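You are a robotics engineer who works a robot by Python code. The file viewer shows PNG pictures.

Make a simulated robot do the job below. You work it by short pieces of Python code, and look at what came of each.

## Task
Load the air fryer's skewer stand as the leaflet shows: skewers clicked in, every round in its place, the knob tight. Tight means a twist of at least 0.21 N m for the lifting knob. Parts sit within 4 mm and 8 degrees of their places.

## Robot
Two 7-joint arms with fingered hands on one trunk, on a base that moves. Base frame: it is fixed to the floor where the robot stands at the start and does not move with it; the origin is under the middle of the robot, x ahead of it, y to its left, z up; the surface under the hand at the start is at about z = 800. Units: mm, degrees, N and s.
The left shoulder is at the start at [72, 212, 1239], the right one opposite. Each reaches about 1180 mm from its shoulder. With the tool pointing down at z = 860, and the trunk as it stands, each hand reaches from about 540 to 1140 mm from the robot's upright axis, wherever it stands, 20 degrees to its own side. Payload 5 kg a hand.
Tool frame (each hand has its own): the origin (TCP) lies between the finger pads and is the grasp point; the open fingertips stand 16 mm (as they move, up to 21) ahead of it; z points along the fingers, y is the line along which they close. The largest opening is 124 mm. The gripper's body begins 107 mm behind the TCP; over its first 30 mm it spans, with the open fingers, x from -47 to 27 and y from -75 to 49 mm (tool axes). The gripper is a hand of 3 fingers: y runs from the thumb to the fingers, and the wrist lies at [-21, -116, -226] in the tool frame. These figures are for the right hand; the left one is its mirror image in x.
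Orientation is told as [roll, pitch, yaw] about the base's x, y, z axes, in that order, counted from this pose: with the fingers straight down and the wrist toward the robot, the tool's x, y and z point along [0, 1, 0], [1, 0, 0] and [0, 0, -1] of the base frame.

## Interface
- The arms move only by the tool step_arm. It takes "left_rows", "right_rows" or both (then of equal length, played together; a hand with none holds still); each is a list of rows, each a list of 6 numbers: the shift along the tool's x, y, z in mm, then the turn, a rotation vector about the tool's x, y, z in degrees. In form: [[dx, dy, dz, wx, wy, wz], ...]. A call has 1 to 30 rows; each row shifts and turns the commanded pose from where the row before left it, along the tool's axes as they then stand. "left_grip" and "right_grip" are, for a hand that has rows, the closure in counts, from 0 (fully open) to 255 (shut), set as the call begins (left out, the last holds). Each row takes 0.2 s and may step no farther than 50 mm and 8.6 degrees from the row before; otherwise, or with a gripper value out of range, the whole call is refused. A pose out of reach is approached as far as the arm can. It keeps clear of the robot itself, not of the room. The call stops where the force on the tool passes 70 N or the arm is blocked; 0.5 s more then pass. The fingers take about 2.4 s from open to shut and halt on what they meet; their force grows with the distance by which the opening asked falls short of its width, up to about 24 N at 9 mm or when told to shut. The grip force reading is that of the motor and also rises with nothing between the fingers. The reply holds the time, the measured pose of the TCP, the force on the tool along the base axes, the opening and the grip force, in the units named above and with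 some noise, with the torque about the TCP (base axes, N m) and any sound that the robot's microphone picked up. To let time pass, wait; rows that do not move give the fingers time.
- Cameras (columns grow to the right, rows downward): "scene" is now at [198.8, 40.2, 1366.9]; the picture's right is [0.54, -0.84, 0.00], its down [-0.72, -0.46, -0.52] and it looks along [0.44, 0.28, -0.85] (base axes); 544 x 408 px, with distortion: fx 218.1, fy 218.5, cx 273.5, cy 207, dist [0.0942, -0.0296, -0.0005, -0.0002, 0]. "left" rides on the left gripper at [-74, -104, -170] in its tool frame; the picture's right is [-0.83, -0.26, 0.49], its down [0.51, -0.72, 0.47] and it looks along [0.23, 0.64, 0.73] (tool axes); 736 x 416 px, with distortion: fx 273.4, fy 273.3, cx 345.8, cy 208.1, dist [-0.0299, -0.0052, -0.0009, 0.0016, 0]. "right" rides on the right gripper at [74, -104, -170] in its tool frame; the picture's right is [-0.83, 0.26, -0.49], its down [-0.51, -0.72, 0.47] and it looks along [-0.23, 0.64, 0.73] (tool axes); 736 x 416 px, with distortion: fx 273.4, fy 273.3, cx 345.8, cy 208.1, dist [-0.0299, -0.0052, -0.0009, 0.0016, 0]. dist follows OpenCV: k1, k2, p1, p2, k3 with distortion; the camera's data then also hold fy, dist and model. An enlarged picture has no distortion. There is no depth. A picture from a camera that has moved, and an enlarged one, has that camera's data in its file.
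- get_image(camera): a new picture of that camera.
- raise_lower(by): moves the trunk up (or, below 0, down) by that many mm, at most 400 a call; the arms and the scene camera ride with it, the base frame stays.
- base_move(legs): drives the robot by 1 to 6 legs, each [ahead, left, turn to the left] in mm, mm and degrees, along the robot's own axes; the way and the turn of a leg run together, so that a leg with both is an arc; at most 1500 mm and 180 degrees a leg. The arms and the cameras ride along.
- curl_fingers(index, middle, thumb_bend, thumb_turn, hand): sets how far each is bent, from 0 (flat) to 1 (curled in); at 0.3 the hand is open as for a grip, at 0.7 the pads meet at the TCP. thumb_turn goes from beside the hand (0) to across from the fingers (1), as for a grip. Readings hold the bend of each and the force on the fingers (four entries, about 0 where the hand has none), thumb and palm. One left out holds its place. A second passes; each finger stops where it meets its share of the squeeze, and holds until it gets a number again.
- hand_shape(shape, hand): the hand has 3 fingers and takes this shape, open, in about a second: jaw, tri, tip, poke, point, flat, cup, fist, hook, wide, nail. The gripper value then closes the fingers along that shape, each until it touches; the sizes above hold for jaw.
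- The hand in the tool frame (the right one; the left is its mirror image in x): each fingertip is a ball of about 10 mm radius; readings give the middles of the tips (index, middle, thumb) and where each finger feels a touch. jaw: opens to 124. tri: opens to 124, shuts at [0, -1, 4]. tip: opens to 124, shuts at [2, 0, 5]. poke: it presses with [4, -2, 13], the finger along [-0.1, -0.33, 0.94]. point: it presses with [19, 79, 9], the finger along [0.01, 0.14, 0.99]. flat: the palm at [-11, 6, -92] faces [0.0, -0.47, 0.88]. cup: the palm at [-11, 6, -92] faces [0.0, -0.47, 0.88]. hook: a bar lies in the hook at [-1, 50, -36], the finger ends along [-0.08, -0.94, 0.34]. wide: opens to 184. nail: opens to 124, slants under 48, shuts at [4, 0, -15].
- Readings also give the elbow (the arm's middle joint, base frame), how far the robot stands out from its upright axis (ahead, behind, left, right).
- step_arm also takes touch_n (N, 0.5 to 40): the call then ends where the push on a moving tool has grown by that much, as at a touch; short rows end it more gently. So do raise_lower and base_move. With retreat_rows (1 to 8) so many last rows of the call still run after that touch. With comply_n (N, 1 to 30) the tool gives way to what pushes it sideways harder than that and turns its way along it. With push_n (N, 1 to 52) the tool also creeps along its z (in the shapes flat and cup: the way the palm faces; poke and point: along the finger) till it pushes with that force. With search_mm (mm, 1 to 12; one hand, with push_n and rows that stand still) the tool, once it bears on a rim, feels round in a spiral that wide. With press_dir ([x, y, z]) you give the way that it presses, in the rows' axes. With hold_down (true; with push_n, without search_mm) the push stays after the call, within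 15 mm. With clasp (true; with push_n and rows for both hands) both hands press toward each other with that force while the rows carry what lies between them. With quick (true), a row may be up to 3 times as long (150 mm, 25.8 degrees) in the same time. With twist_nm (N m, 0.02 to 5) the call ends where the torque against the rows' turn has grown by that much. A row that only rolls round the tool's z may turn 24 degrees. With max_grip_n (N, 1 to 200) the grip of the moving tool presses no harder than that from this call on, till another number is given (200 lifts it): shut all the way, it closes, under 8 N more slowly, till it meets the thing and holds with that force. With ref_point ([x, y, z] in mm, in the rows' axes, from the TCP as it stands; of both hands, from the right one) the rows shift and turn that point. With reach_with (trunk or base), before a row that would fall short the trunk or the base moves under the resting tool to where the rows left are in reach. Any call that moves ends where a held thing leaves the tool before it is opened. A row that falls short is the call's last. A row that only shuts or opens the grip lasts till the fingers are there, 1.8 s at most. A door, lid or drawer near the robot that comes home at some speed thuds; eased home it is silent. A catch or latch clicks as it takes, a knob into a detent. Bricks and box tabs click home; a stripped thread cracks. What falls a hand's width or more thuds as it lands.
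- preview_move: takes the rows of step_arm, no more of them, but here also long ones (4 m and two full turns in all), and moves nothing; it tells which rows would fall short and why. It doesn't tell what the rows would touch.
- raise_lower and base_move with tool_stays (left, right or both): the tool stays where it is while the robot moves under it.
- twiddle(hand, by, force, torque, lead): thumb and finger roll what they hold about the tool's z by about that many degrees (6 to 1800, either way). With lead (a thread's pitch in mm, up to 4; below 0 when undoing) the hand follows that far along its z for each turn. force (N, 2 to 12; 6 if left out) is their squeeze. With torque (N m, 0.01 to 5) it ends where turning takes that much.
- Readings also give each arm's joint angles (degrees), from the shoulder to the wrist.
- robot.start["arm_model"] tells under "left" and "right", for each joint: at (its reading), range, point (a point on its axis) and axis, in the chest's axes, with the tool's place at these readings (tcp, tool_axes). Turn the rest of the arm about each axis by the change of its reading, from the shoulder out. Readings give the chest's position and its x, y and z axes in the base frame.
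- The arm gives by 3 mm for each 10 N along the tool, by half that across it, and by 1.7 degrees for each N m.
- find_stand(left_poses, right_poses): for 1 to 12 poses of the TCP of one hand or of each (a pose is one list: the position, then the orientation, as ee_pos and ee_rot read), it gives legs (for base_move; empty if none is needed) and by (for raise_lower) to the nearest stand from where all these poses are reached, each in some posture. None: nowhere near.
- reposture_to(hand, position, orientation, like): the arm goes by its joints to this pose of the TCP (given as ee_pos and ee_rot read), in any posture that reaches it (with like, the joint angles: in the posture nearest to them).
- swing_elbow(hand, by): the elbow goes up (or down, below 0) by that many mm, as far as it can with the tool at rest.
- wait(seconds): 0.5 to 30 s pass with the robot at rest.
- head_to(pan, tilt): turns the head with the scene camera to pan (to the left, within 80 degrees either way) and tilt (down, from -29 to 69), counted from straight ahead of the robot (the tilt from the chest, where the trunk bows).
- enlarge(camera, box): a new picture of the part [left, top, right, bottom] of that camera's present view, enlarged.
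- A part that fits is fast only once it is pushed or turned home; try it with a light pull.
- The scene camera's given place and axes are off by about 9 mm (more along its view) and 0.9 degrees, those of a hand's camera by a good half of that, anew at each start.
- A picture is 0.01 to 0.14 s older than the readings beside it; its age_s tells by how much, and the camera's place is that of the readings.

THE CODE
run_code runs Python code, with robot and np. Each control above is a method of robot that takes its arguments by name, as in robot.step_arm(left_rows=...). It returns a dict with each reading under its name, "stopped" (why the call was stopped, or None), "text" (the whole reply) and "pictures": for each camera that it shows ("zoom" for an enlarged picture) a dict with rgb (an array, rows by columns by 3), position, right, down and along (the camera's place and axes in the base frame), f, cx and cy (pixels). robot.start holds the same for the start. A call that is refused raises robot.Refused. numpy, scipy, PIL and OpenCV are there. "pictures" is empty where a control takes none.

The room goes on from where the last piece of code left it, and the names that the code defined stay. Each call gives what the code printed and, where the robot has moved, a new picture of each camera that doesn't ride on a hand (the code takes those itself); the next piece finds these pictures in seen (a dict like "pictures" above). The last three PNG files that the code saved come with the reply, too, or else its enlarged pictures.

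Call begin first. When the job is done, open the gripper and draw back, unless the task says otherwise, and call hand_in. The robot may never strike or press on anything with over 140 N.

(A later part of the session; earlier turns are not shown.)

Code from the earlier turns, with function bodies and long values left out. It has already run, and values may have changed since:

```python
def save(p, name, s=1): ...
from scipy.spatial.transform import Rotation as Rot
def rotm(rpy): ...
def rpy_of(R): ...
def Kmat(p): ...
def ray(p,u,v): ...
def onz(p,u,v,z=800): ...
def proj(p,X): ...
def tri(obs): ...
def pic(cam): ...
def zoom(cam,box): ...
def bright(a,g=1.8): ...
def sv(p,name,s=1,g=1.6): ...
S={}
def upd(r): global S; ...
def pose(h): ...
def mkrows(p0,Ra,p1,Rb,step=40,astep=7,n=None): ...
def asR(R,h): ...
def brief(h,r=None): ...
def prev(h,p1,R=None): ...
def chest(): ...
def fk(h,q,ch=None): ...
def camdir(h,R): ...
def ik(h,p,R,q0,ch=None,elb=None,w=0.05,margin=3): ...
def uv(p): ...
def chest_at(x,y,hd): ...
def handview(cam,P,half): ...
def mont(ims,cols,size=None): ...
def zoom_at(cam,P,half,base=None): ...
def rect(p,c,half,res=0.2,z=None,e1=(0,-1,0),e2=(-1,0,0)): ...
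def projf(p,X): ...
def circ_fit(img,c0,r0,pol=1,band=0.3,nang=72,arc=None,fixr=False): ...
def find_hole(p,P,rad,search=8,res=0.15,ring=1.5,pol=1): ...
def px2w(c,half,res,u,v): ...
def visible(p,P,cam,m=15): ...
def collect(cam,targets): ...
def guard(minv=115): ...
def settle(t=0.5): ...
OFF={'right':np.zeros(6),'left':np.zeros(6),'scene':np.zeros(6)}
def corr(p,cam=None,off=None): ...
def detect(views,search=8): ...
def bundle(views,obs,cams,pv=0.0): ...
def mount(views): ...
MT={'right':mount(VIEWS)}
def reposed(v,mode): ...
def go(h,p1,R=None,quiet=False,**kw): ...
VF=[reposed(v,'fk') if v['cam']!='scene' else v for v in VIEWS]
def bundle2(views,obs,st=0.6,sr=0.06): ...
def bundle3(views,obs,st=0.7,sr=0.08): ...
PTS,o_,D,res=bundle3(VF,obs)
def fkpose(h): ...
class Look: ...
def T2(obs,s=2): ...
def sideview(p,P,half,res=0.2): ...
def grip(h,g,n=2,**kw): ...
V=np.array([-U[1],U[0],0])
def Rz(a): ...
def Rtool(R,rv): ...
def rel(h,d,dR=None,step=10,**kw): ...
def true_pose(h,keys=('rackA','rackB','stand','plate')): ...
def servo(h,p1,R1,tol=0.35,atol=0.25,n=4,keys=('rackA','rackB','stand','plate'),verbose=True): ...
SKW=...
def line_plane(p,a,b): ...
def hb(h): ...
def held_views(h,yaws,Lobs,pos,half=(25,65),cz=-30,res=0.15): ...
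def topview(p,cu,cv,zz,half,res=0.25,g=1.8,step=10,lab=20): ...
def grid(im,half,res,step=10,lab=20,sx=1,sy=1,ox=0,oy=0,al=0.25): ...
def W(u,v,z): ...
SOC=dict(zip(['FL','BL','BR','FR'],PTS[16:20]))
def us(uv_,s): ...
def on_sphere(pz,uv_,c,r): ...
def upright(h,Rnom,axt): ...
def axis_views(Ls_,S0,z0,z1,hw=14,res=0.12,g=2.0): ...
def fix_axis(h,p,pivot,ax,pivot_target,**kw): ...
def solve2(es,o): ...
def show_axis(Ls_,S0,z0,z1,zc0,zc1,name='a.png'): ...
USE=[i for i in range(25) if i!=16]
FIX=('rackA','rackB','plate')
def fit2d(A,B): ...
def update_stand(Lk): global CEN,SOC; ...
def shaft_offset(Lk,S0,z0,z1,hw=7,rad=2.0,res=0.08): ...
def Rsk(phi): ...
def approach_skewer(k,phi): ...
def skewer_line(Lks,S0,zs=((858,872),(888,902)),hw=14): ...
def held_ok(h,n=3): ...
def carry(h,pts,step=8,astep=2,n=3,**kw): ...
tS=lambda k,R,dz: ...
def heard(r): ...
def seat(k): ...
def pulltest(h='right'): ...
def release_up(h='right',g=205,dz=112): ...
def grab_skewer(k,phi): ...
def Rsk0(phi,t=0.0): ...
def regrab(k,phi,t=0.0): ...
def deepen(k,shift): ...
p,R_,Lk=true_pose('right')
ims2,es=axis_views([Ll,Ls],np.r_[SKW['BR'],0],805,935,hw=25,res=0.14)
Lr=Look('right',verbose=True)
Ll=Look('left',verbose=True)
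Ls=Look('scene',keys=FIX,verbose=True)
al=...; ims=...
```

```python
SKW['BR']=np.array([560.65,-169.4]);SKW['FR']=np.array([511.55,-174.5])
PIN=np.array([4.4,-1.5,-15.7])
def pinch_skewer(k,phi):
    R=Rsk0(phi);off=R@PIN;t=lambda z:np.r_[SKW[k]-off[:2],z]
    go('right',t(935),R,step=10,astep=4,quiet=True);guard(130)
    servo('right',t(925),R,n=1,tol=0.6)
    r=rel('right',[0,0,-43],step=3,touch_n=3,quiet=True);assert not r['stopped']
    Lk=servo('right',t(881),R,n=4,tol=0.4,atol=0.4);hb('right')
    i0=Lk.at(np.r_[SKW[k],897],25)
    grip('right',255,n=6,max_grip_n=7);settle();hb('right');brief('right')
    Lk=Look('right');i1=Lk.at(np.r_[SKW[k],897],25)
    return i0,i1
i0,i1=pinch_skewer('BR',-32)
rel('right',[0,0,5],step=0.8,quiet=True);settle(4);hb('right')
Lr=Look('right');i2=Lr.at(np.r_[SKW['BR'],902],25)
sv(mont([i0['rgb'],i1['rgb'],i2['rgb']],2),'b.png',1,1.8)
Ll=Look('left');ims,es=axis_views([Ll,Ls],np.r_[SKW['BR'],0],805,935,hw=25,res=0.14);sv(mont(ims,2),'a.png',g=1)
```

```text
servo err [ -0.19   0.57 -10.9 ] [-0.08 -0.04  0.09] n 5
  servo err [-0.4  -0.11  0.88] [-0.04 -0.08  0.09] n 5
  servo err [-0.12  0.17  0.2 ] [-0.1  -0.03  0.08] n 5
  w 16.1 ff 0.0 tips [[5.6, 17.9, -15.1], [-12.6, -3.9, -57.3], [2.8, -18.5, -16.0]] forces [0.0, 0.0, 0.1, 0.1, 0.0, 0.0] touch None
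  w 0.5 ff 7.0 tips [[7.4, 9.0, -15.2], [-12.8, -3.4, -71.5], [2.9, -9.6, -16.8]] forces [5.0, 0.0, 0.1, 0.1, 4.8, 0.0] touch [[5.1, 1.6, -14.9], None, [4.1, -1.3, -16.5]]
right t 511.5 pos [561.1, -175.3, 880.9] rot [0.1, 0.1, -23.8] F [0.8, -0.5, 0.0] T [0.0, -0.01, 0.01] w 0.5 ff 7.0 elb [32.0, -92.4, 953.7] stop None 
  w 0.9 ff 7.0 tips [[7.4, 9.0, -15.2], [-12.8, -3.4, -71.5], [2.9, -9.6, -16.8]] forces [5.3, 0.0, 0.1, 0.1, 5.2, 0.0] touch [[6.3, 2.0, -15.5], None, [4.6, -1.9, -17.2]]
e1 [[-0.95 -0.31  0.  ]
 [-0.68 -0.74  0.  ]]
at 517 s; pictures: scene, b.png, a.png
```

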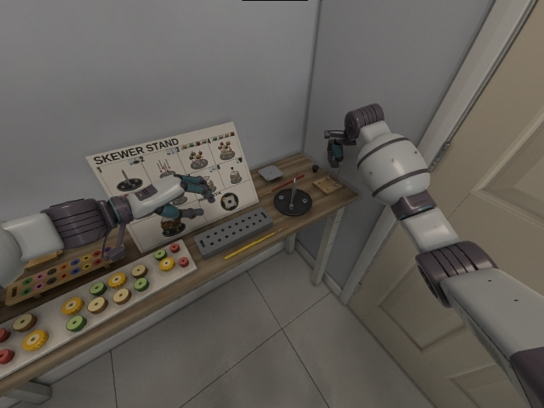

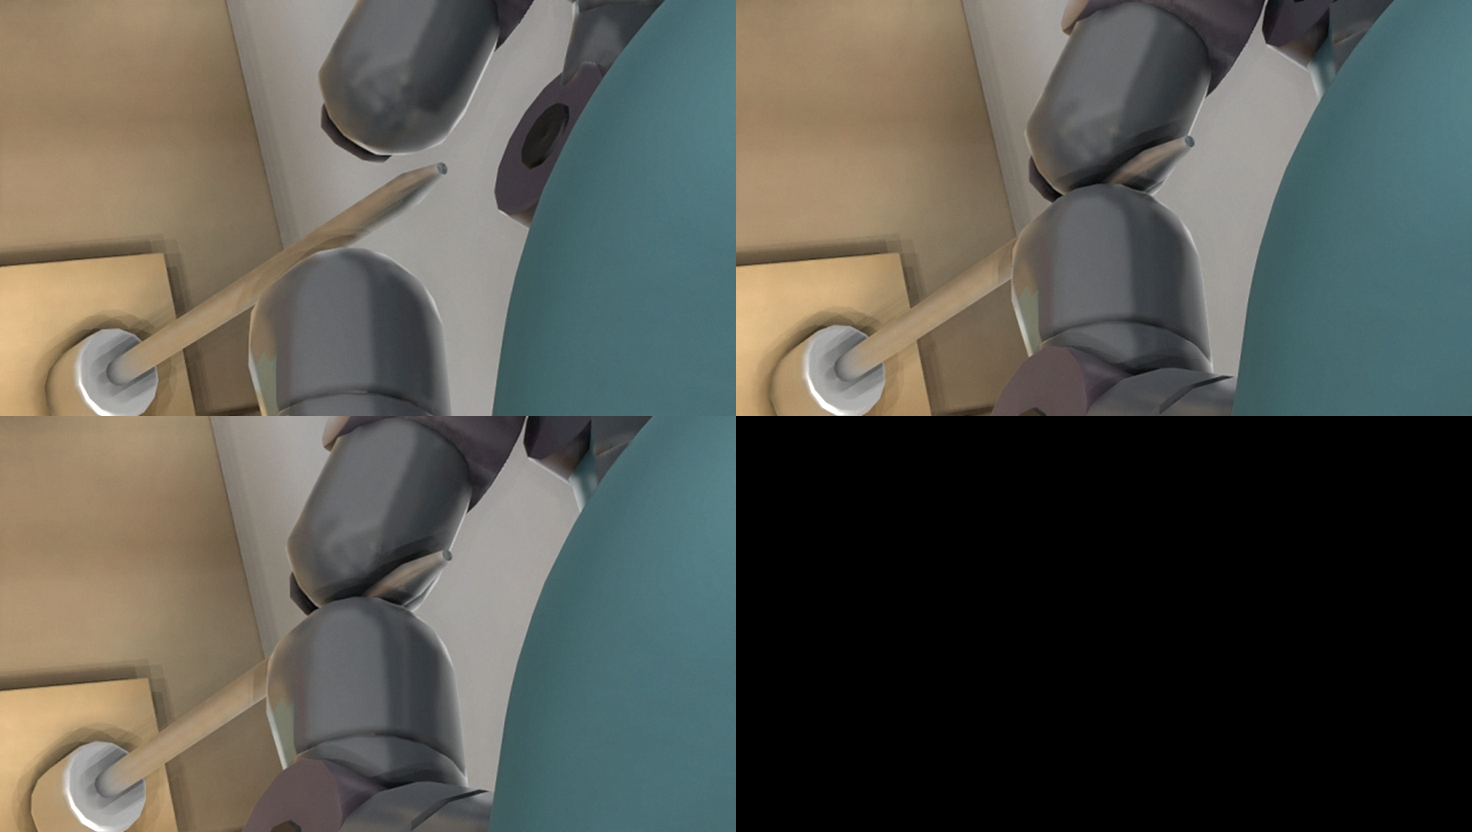

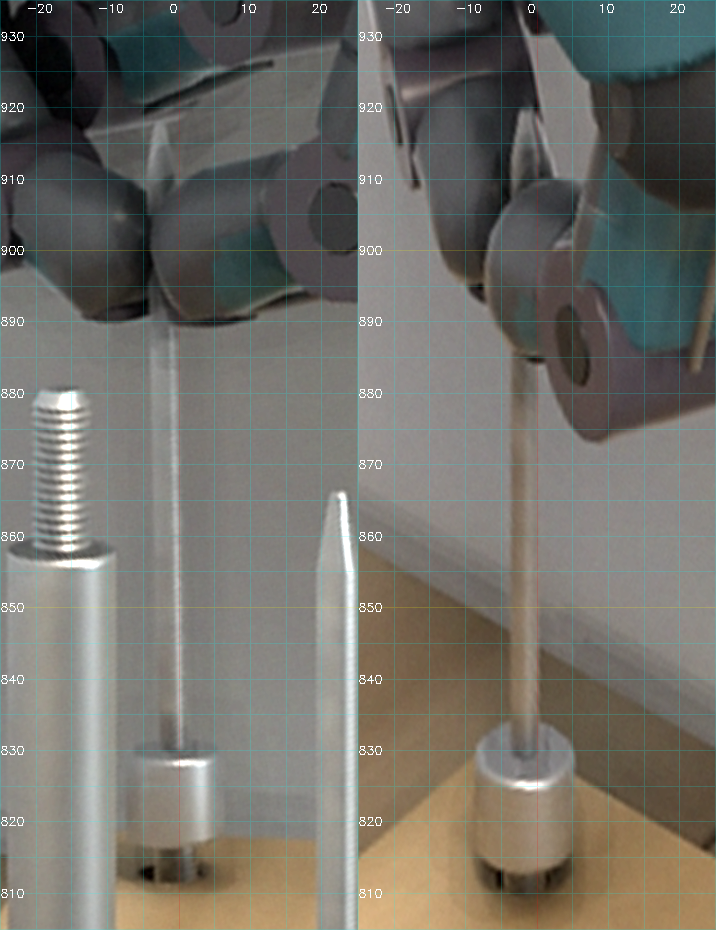

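```python
def tip_px(h='right'):
    p=pic(h);pt,R=fkpose(h);t,Rm=MT[h];o=OFF[h]
    Rc=Rm@Rot.from_rotvec(o[:3],degrees=True).as_matrix();c=Rc.T@(np.array([4.4 if h=='right' else -4.4,-1,-15])-(t+Rm@o[3:]))
    u,v=c[0]/c[2]*273.4+345.8,c[1]/c[2]*273.3+208.1
    return zoom(h,[u-45,v-26,u+45,v+26])['rgb']
a0=tip_px()
for k in range(2):
    r=upd(robot.step_arm(right_rows=[[0,0,1.5,0,0,0],[0,0,1.5,0,0,0],[0,0,-1.5,0,0,0],[0,0,-1.5,0,0,0]]*6));hb('right')
a1=tip_px()
sv(mont([a0,a1],2),'a.png',1,1.8)
```

```text
w 0.9 ff 7.0 tips [[7.4, 9.0, -15.2], [-12.8, -3.4, -71.5], [2.9, -9.6, -16.8]] forces [5.3, 0.0, 0.0, 0.1, 5.3, 0.0] touch [[5.0, 2.1, -14.6], None, [5.3, -1.6, -16.4]]
  w 0.9 ff 6.7 tips [[7.4, 9.0, -15.2], [-12.8, -3.4, -71.5], [2.9, -9.6, -16.8]] forces [5.3, 0.0, 0.0, 0.1, 5.3, 0.0] touch [[5.8, 2.1, -14.7], None, [4.6, -1.7, -16.7]]
at 527 s; pictures: scene, a.png
```

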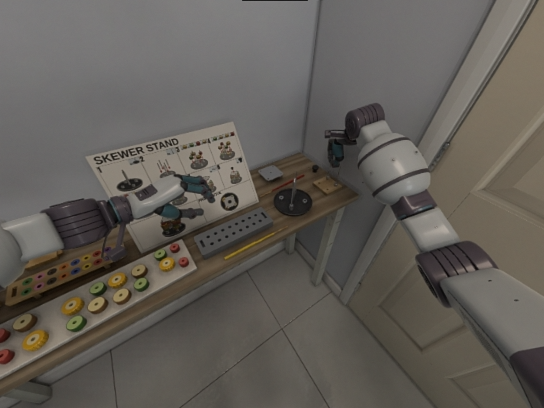

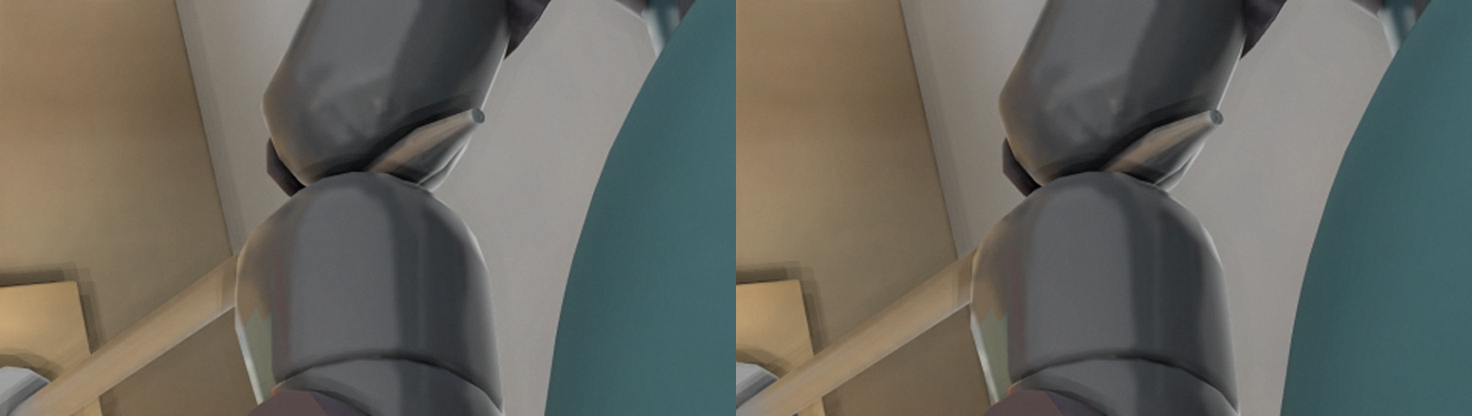

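```python
p0,Ra=pose('right');off=Ra@np.array([5,0,0])
PEGZ=881-803.7   # TCP height over the peg's end
ok=carry('right',[(p0+[0,0,10],Ra)],step=2,n=2) and carry('right',[(np.r_[p0[:2],932],Ra),(W(170,150,932)-off,Ra),(W(170,290,932)-off,Ra),(np.r_[SOC['BL'][:2],932]-off,Ra),(np.r_[SOC['BL'][:2],821.5+PEGZ+8]-off,Ra)],n=2)
hb('right');guard(130);settle()
Ll=Look('left',keys=FIX);Ls=Look('scene',keys=FIX);Lr=Look('right',keys=FIX)
es=show_axis([Ll,Ls,Lr],SOC['BL'],810,945,812,852)
```

```text
w 0.9 ff 6.9 tips [[5.7, 8.7, -14.9], [-12.8, -3.4, -71.5], [2.9, -9.6, -16.8]] forces [5.4, 0.0, 0.0, 0.0, 5.4, 0.1] touch [[4.9, 2.7, -15.8], None, [5.3, -2.0, -16.4]]
e1 [[-0.91 -0.41  0.  ]
 [-0.47 -0.88  0.  ]
 [-0.85 -0.53  0.  ]]
e1 [[-0.91 -0.41  0.  ]]
at 540 s; pictures: scene, a.png
```

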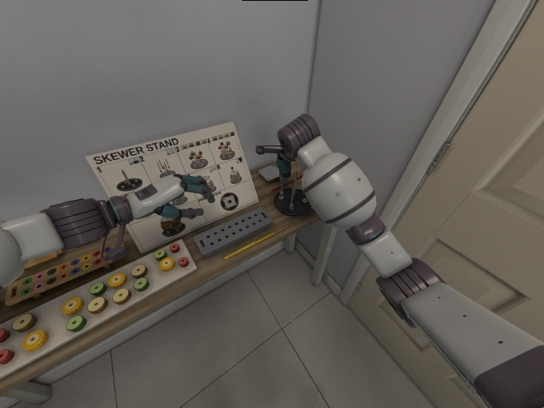

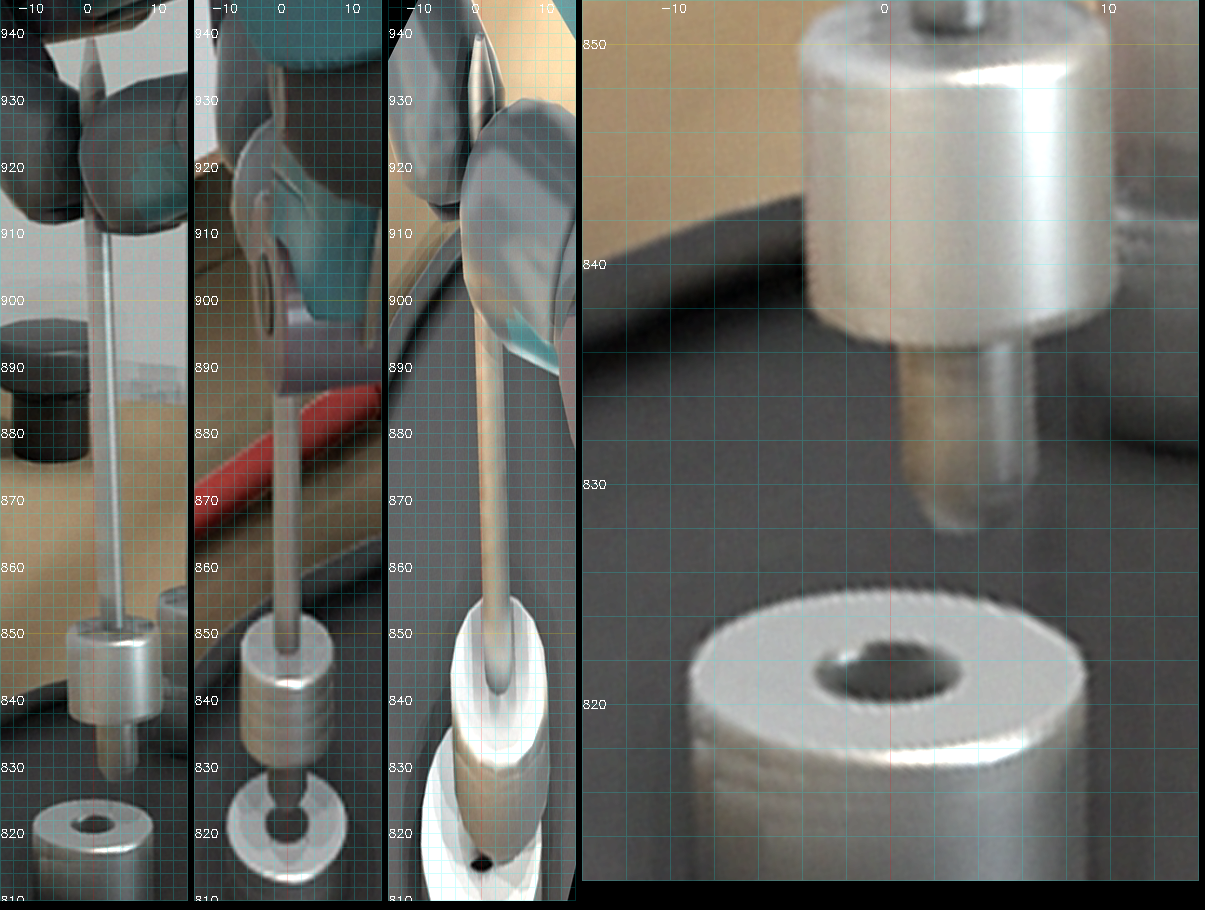

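```python
def correct(k,es,peg,tip,ztip,zpeg_new):
    dp=solve2(es[:2],peg);dt=solve2(es[:2],tip);print('peg',dp,'tip',dt)
    p,R_,Lk=true_pose('right',FIX)
    T=np.r_[SOC[k][:2],ztip]+dt;ax=dp-dt+[0,0,-109.5]
    fix_axis('right',p,T,ax,np.r_[SOC[k][:2],zpeg_new+109.5],step=3,astep=1.2,touch_n=3,quiet=True);settle();hb('right')
correct('BL',es,[3.8,0.0],[-0.3,-0.4],939,825)
Ll=Look('left',keys=FIX);Lr=Look('right',keys=FIX)
es=show_axis([Ll,Ls,Lr],SOC['BL'],810,945,812,852)
```

```text
peg [-5.47  2.92  0.  ] tip [0.17 0.37 0.  ]
  w 0.7 ff 7.0 tips [[5.7, 8.7, -14.9], [-12.8, -3.4, -71.5], [2.9, -9.6, -16.8]] forces [5.0, 0.0, 0.0, 0.1, 5.0, 0.1] touch [[5.5, 1.8, -15.5], None, [4.0, -2.0, -15.8]]
e1 [[-0.91 -0.41  0.  ]
 [-0.47 -0.88  0.  ]
 [-0.83 -0.56  0.  ]]
e1 [[-0.91 -0.41  0.  ]]
at 542 s; pictures: scene, a.png
```

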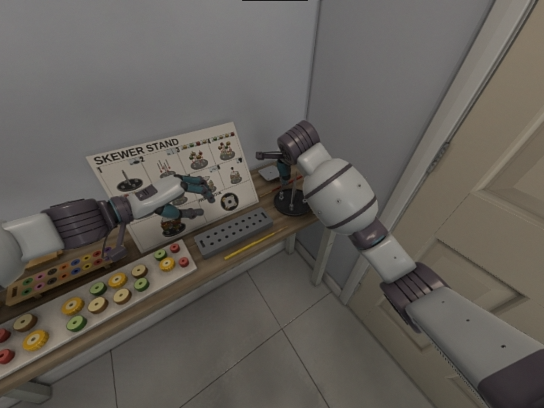

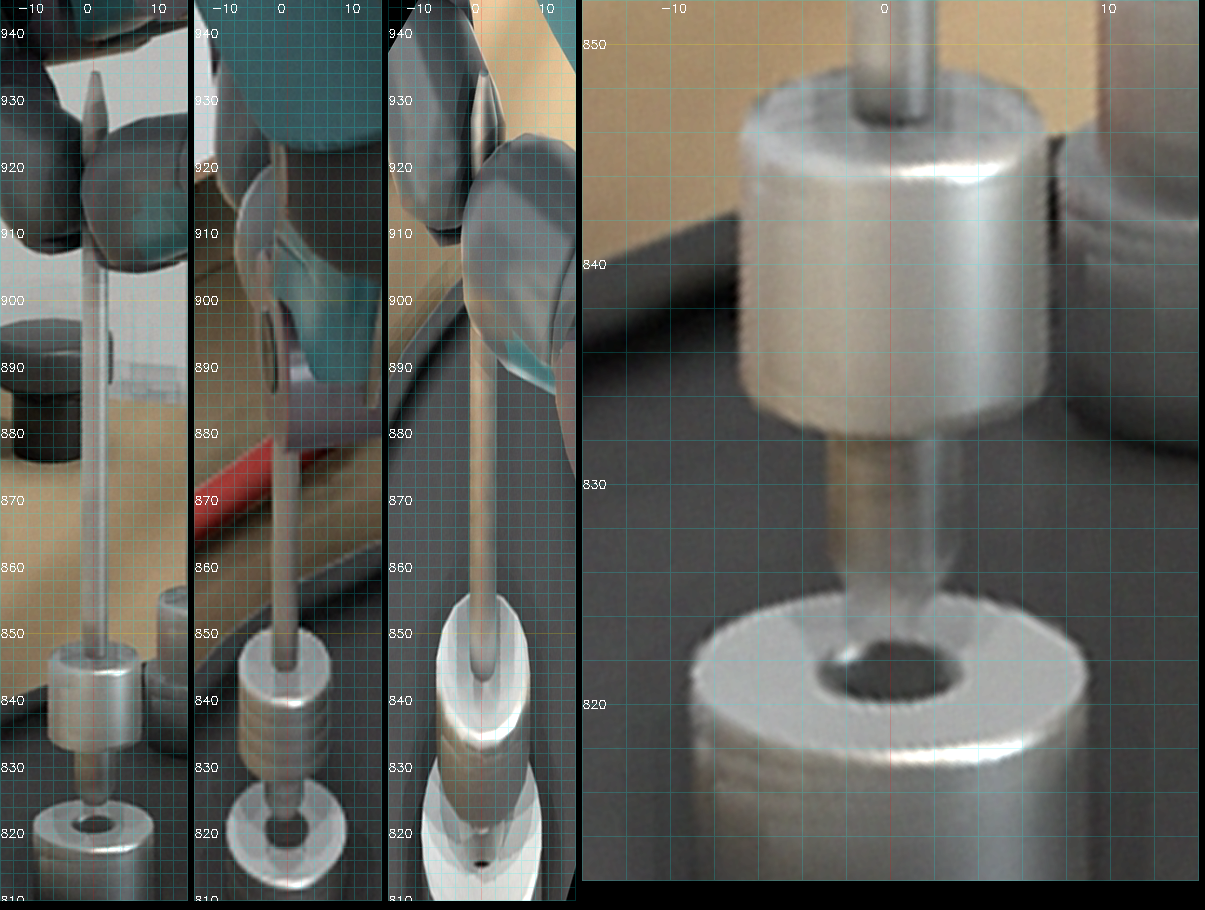

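```python
rel('right',[0.6,-0.9,-2],step=1,quiet=True)
r=rel('right',[0,0,-12.5],step=0.6,touch_n=3);print(heard(r));hb('right');settle()
es=show_axis([Ll,Ls],SOC['BL'],810,945,812,852)
```

```text
right t 546.9 pos [534.3, 58.2, 889.2] rot [0.2, -3.0, -23.6] F [-0.9, 0.4, 0.8] T [0.02, -0.01, -0.02] w 0.7 ff 7.0 elb [38.2, -24.0, 899.8] stop None ["right joints allow a turn about the tool's z of: [100.0, -210.0]"]
[]
  w 0.7 ff 7.0 tips [[5.7, 8.7, -14.9], [-12.8, -3.4, -71.5], [2.9, -9.6, -16.8]] forces [4.9, 0.0, 0.0, 0.1, 5.0, 0.0] touch [[4.7, 2.0, -15.5], None, [3.5, -1.9, -16.2]]
e1 [[-0.91 -0.41  0.  ]
 [-0.47 -0.88  0.  ]]
e1 [[-0.91 -0.41  0.  ]]
at 547 s; pictures: scene, a.png
```

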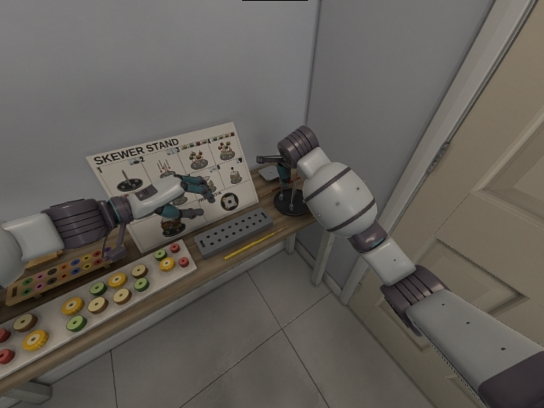

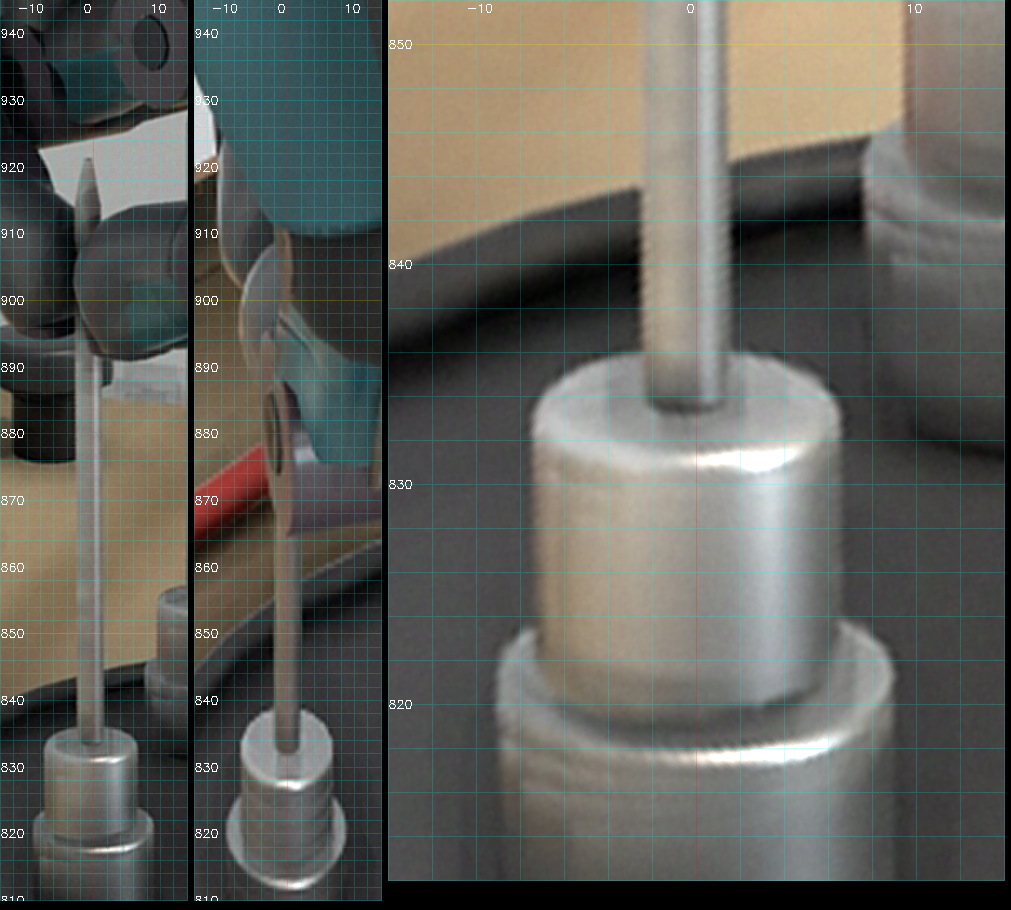

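```python
r=rel('right',[0,0,-3],step=0.4,touch_n=4.5);print(heard(r));hb('right');settle()
es=show_axis([Ll,Ls],SOC['BL'],810,945,812,852)
```

```text
right t 549.3 pos [535.3, 59.1, 886.9] rot [0.2, -3.2, -23.5] F [-0.6, 2.7, 4.0] T [-0.02, -0.01, -0.01] w 1.0 ff 7.0 elb [35.5, -21.0, 897.2] stop None ["right joints allow a turn about the tool's z of: [100.0, -210.0]", 'heard: snap']
['heard: snap']
  w 1.0 ff 7.0 tips [[5.7, 8.7, -14.9], [-12.8, -3.4, -71.5], [2.9, -10.9, -16.9]] forces [5.0, 0.0, 0.0, 0.0, 6.7, 0.0] touch [[5.5, 2.6, -16.3], None, [5.0, -2.4, -16.6]]
e1 [[-0.91 -0.41  0.  ]
 [-0.47 -0.88  0.  ]]
e1 [[-0.91 -0.41  0.  ]]
at 550 s; pictures: scene, a.png
```

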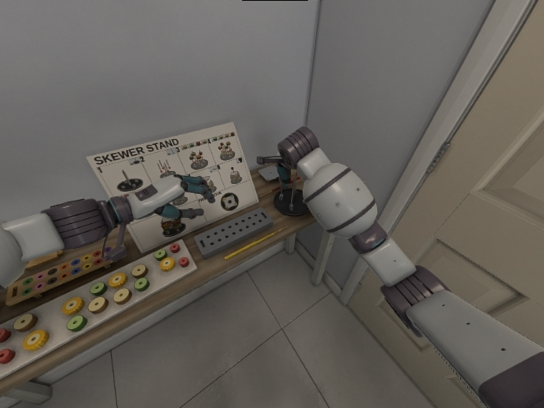

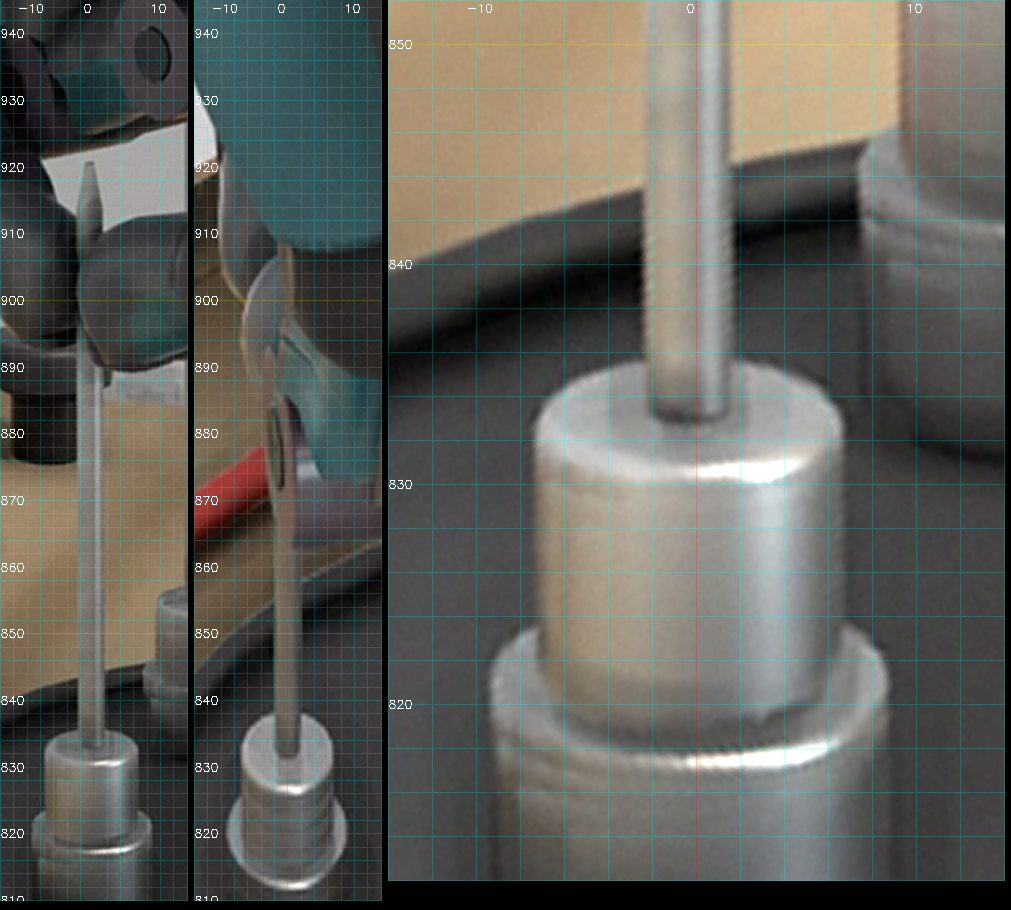

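```python
rel('right',[0,0,1.3],step=0.7,quiet=True)
grip('right',222,max_grip_n=200);settle();hb('right')
rel('right',[0,0,55],step=5,touch_n=3,quiet=True)
USE.remove(17)
settle();Ls=Look('scene',keys=FIX);Lr=Look('right',keys=FIX,verbose=True);update_stand(Lr)
go('right',[520,-120,945],Rsk0(-32),step=20,quiet=True);guard(130)
i0,i1=pinch_skewer('FR',-32)
rel('right',[0,0,5],step=0.8,quiet=True);settle(2);hb('right')
sv(mont([i0['rgb'],i1['rgb'],tip_px()],2),'b.png',1,1.8)
```

```text
w 15.9 ff 0.0 tips [[4.9, 18.3, -14.8], [-12.3, -4.0, -57.1], [3.5, -19.4, -16.7]] forces [0.0, 0.0, 0.1, 0.1, 0.0, 0.0] touch None
right landmarks 8 rms 0.02 d [ 0.01 -0.03  0.   -1.09 -0.03 -1.49]
stand holes 1 [[ 0.05 -0.06  0.  ]]
  servo err [  0.55   0.16 -10.61] [-0.01  0.28 -0.09] n 6
  servo err [ 0.95  0.07 -0.19] [ 0.28 -0.35  0.41] n 6
  servo err [ 1.52 -0.54 -0.71] [ 0.27 -0.33  0.41] n 6
  servo err [ 0.55 -0.22  0.33] [-0.2  -0.12 -0.09] n 6
  servo err [-0.56  0.25  0.32] [ 0.03  0.34 -0.09] n 6
  servo err [-0.3   0.16  0.25] [-0.19 -0.14 -0.1 ] n 6
  w 15.9 ff 0.1 tips [[4.9, 18.3, -14.8], [-12.3, -4.0, -57.1], [3.5, -19.4, -16.7]] forces [0.0, 0.1, 0.0, 0.0, 0.0, 0.1] touch None
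  w 0.0 ff 7.0 tips [[6.6, 9.1, -15.6], [-11.9, -1.8, -71.1], [3.9, -12.3, -16.8]] forces [5.2, 0.0, 0.1, 0.0, 5.1, 0.1] touch [[4.7, 1.2, -15.4], None, [5.8, -2.9, -17.2]]
right t 571.3 pos [511.7, -180.4, 880.5] rot [0.1, 0.1, -23.5] F [0.1, -0.1, 0.4] T [-0.03, -0.01, -0.02] w 0.0 ff 7.0 elb [-11.4, -111.7, 938.0] stop None 
  w 0.0 ff 7.0 tips [[6.6, 9.1, -15.6], [-11.9, -1.8, -71.1], [3.9, -12.3, -16.8]] forces [5.0, 0.0, 0.0, 0.0, 5.0, 0.0] touch [[5.0, 1.1, -15.2], None, [4.7, -3.0, -17.0]]
at 575 s; pictures: scene, b.png
```

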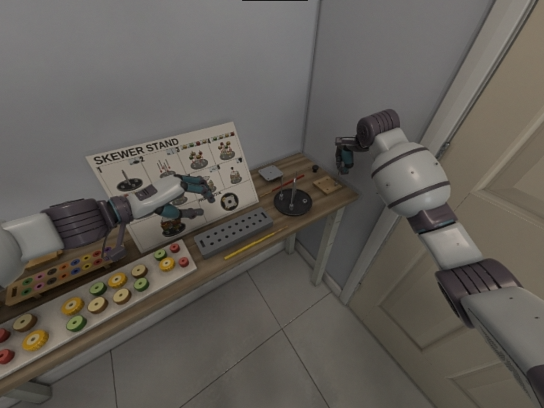

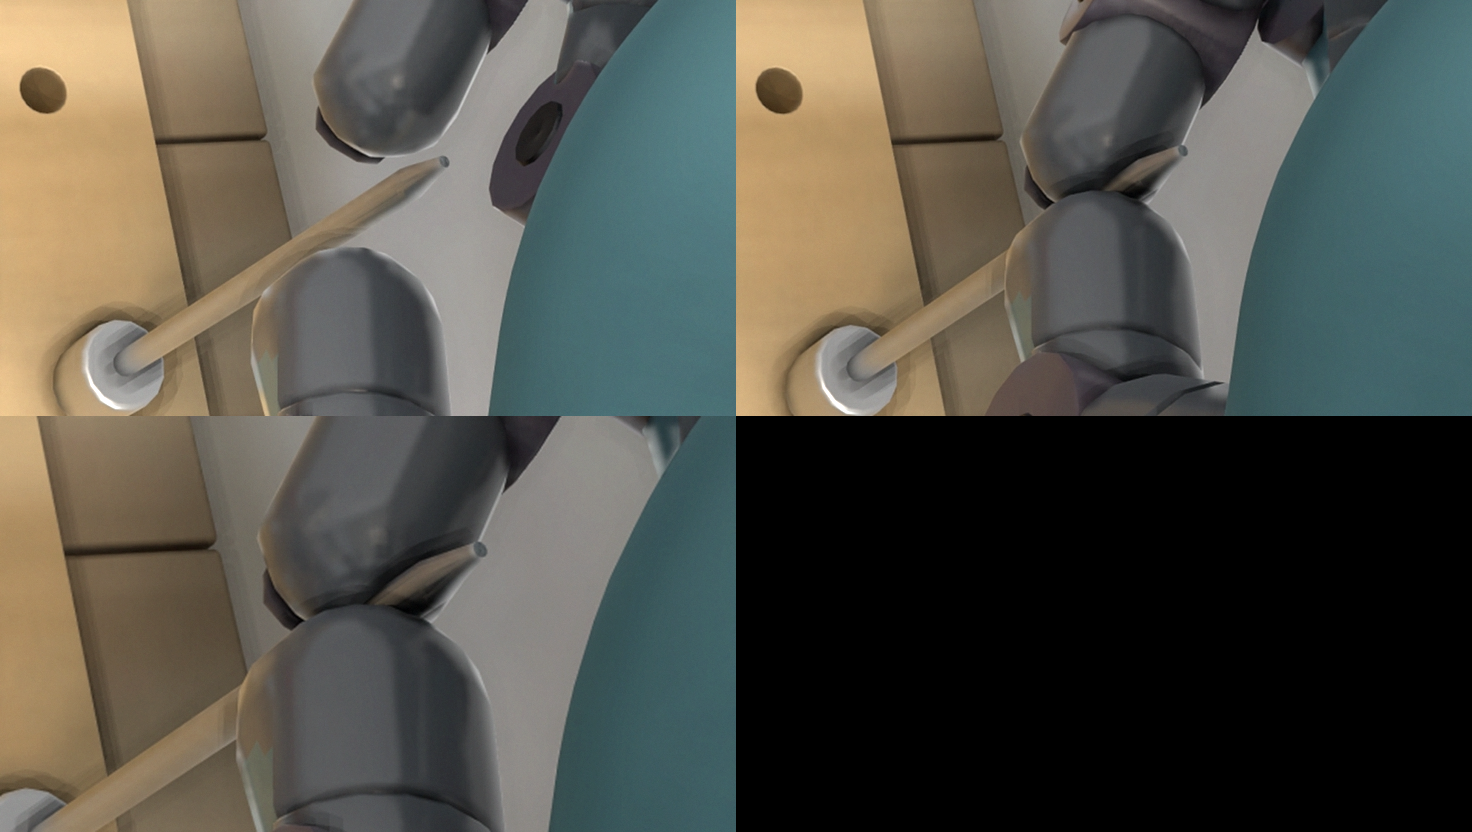

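```python
p0,Ra=pose('right');off=Ra@np.array([5,0,0])
ok=carry('right',[(p0+[0,0,10],Ra)],step=2,n=2) and carry('right',[(np.r_[p0[:2],932],Ra),(np.r_[SOC['FR'][:2],932]-off,Ra),(np.r_[SOC['FR'][:2],821.5+PEGZ+8]-off,Ra)],n=2)
hb('right');guard(130);settle()
Ll=Look('left',keys=FIX);Ls=Look('scene',keys=FIX);Lr=Look('right',keys=FIX)
es=show_axis([Ll,Ls,Lr],SOC['FR'],810,945,812,852)
```

```text
w 0.0 ff 6.8 tips [[6.6, 9.1, -15.6], [-11.9, -1.8, -71.1], [3.3, -10.5, -17.0]] forces [4.9, 0.0, 0.1, 0.0, 5.0, 0.0] touch [[5.4, 0.4, -14.9], None, [5.2, -3.6, -17.1]]
e1 [[-0.96 -0.27  0.  ]
 [-0.6  -0.8   0.  ]
 [-0.85 -0.52  0.  ]]
e1 [[-0.96 -0.27  0.  ]]
at 584 s; pictures: scene, a.png
```

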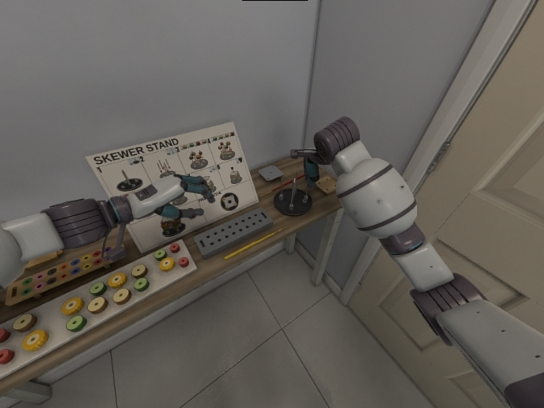

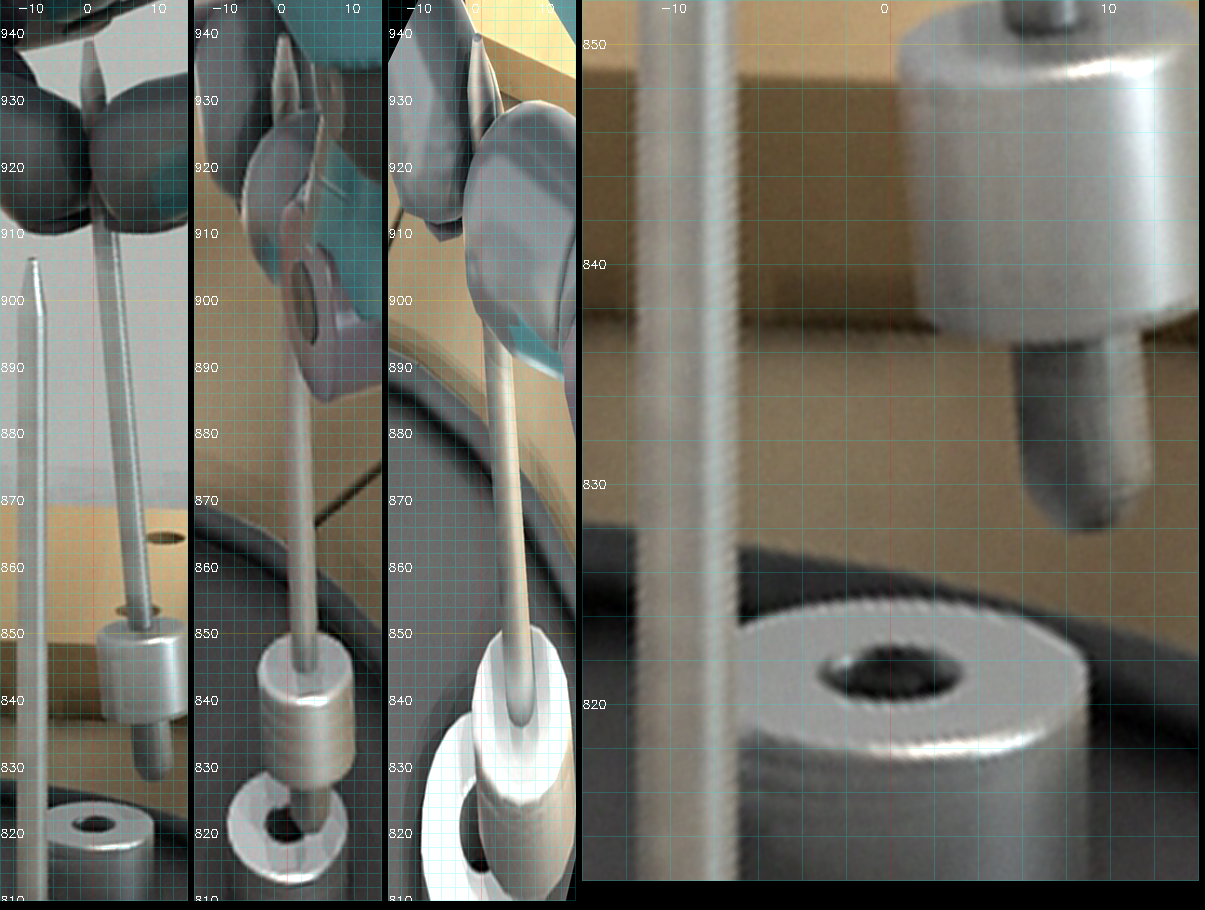

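```python
correct('FR',es,[9.0,3.5],[-0.5,-0.6],939,825)
Ll=Look('left',keys=FIX);Lr=Look('right',keys=FIX)
es=show_axis([Ll,Ls,Lr],SOC['FR'],810,945,812,852)
```

```text
peg [-10.24   3.23   0.  ] tip [0.39 0.46 0.  ]
  w 0.0 ff 7.1 tips [[6.6, 9.1, -15.6], [-11.9, -1.8, -71.1], [3.3, -10.5, -17.0]] forces [4.9, 0.0, 0.0, 0.0, 4.9, 0.1] touch [[4.8, 0.9, -14.5], None, [4.7, -2.2, -15.6]]
e1 [[-0.96 -0.27  0.  ]
 [-0.6  -0.8   0.  ]
 [-0.82 -0.57  0.  ]]
e1 [[-0.96 -0.27  0.  ]]
at 586 s; pictures: scene, a.png
```

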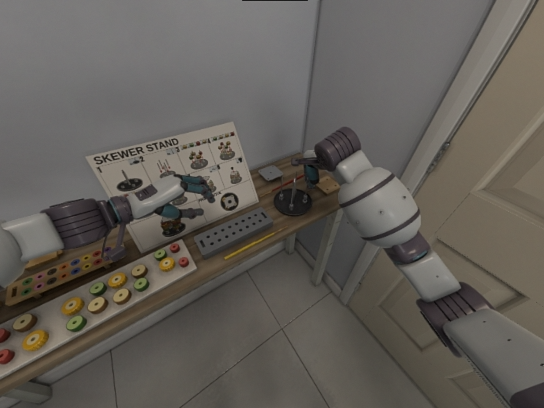

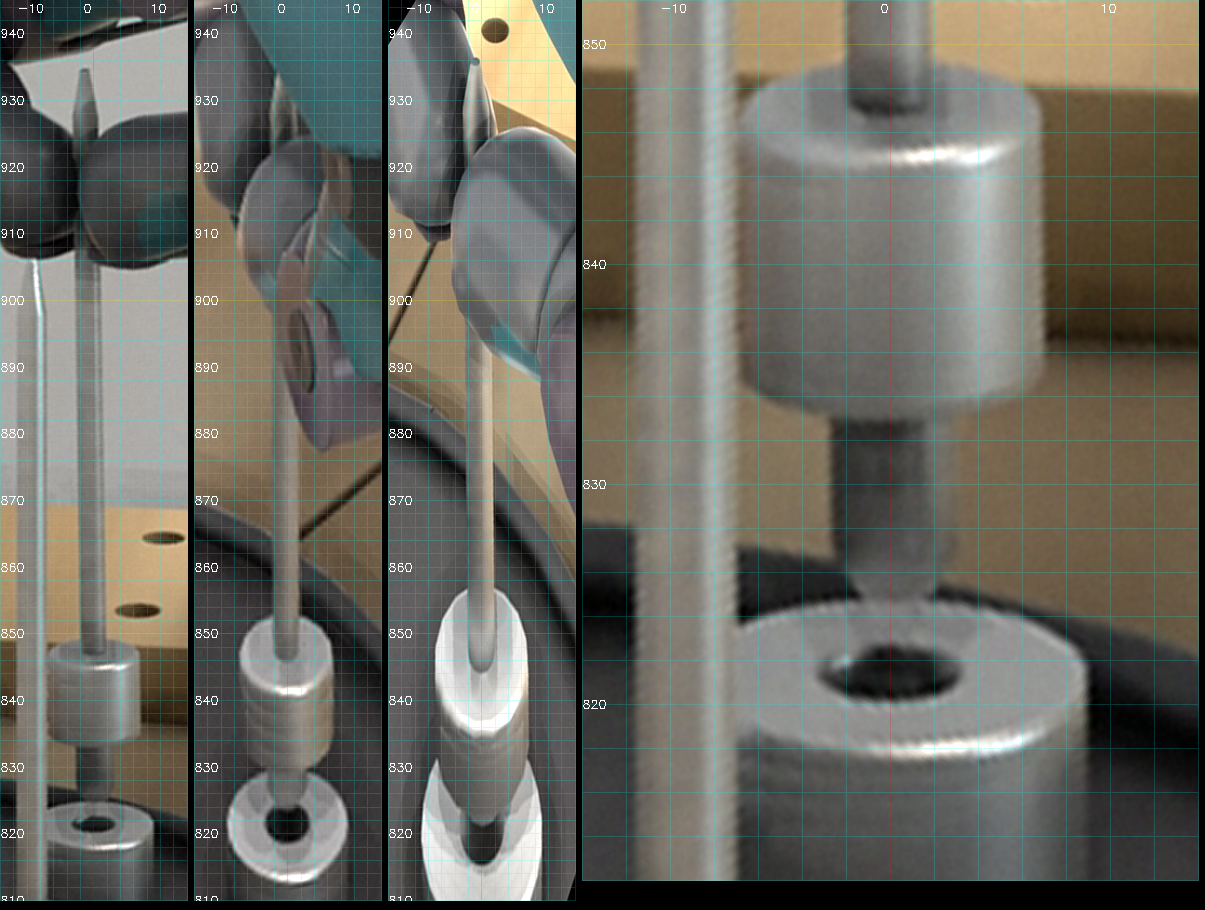

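```python
r=rel('right',[0,0,-8],step=0.7,touch_n=2.5,quiet=True);print(heard(r))
if not r['stopped']:
    r=rel('right',[-0.6,0,-9],step=0.5,touch_n=4);print(heard(r))
hb('right');settle();print(S['last'].get('right_mean force'))
es=show_axis([Ll,Ls],SOC['FR'],810,945,812,852)
```

```text
[]
right t 592.9 pos [481.2, -13.1, 888.8] rot [0.9, -5.2, -23.7] F [-0.4, -0.9, 0.9] T [0.0, -0.01, 0.02] w 0.0 ff 6.8 elb [-30.4, -66.3, 886.9] stop stopped in row 17 (right hand): the force on the tool changed by as much as was asked; the commanded pose now lies on the row's line, as far along as the tool got ["right joints allow a turn about the tool's z of: [110.0, -220.0]", 'heard: snap', "stopped in row 17 (right hand): the force on the tool changed by as much as was asked; the commanded pose now lies on the row's line, as far along as the tool got"]
['heard: snap']
  w 0.0 ff 6.8 tips [[5.8, 8.1, -14.1], [-11.9, -1.8, -71.1], [2.6, -12.0, -16.8]] forces [6.5, 0.0, 0.0, 0.0, 5.6, 0.1] touch [[5.3, 0.7, -14.8], None, [5.2, -2.8, -15.9]]
[0.37, -0.84, 2.26]
e1 [[-0.96 -0.27  0.  ]
 [-0.6  -0.8   0.  ]]
e1 [[-0.96 -0.27  0.  ]]
at 593 s; pictures: scene, a.png
```

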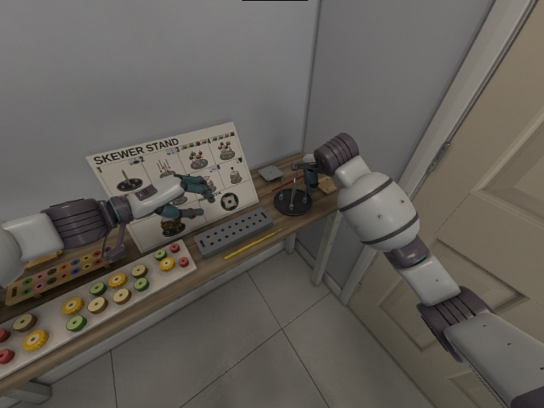

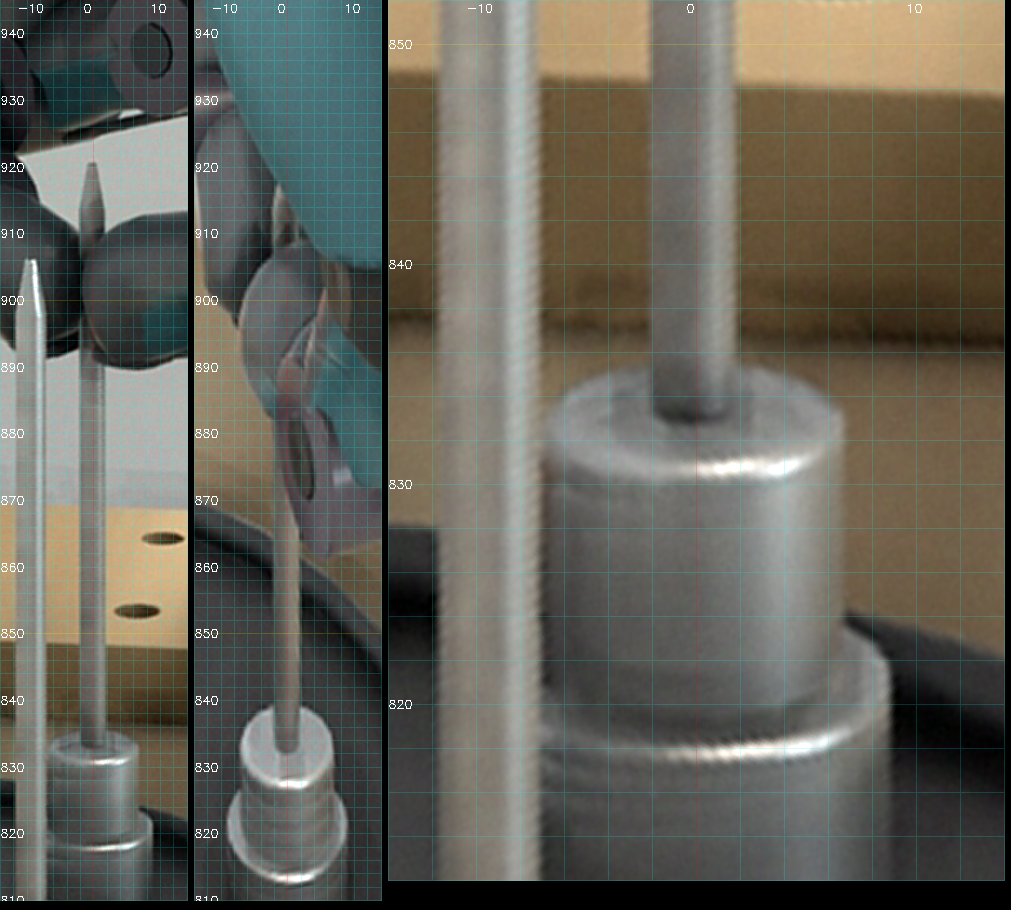

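```python
rel('right',[0,0,0.8],step=0.8,quiet=True)
grip('right',222,max_grip_n=200);settle();hb('right')
rel('right',[0,0,60],step=5,touch_n=3,quiet=True)
USE.remove(19)
go('right',[440,-50,980],[0,-10,0],step=25);guard(140)
Ls=Look('scene',keys=FIX)
print([(k,[n for n in v if n.startswith('b')]) for k,v in enumerate(VF) if v['cam']=='left'])
def vw(k,key): return corr(VF[k][key],VF[k]['cam'],OFF[VF[k]['cam']]+D[k])
zs=Ls.at([W(20,640,820),W(160,1100,820),W(160,640,820),W(20,1100,820)],10)
sv(np.vstack([topview(zs,90,870,824,(250,85),0.36,g=1.6,lab=50),topview(vw(12,'full'),90,870,824,(250,85),0.36,g=1.6,lab=50)]),'a.png',g=1)
```

```text
w 16.4 ff 0.2 tips [[5.0, 17.9, -14.0], [-12.9, -4.3, -57.4], [2.8, -18.6, -16.1]] forces [0.0, 0.0, 0.0, 0.0, 0.0, 0.1] touch None
right t 600.1 pos [439.4, -48.3, 981.6] rot [-0.1, -10.5, 0.2] F [-0.2, 0.5, -0.9] T [0.06, -0.03, 0.02] w 16.4 ff 0.0 elb [-72.7, -131.8, 924.6] stop None ["right joints allow a turn about the tool's z of: [130.0, -200.0]"]
[(11, ['b2', 'b3']), (12, ['b1', 'b2', 'b3']), (13, ['b1', 'b2']), (14, ['b1']), (15, ['b1']), (16, ['b1', 'b2', 'b3']), (17, []), (18, ['b1']), (19, []), (20, [])]
at 600 s; pictures: scene, a.png
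```

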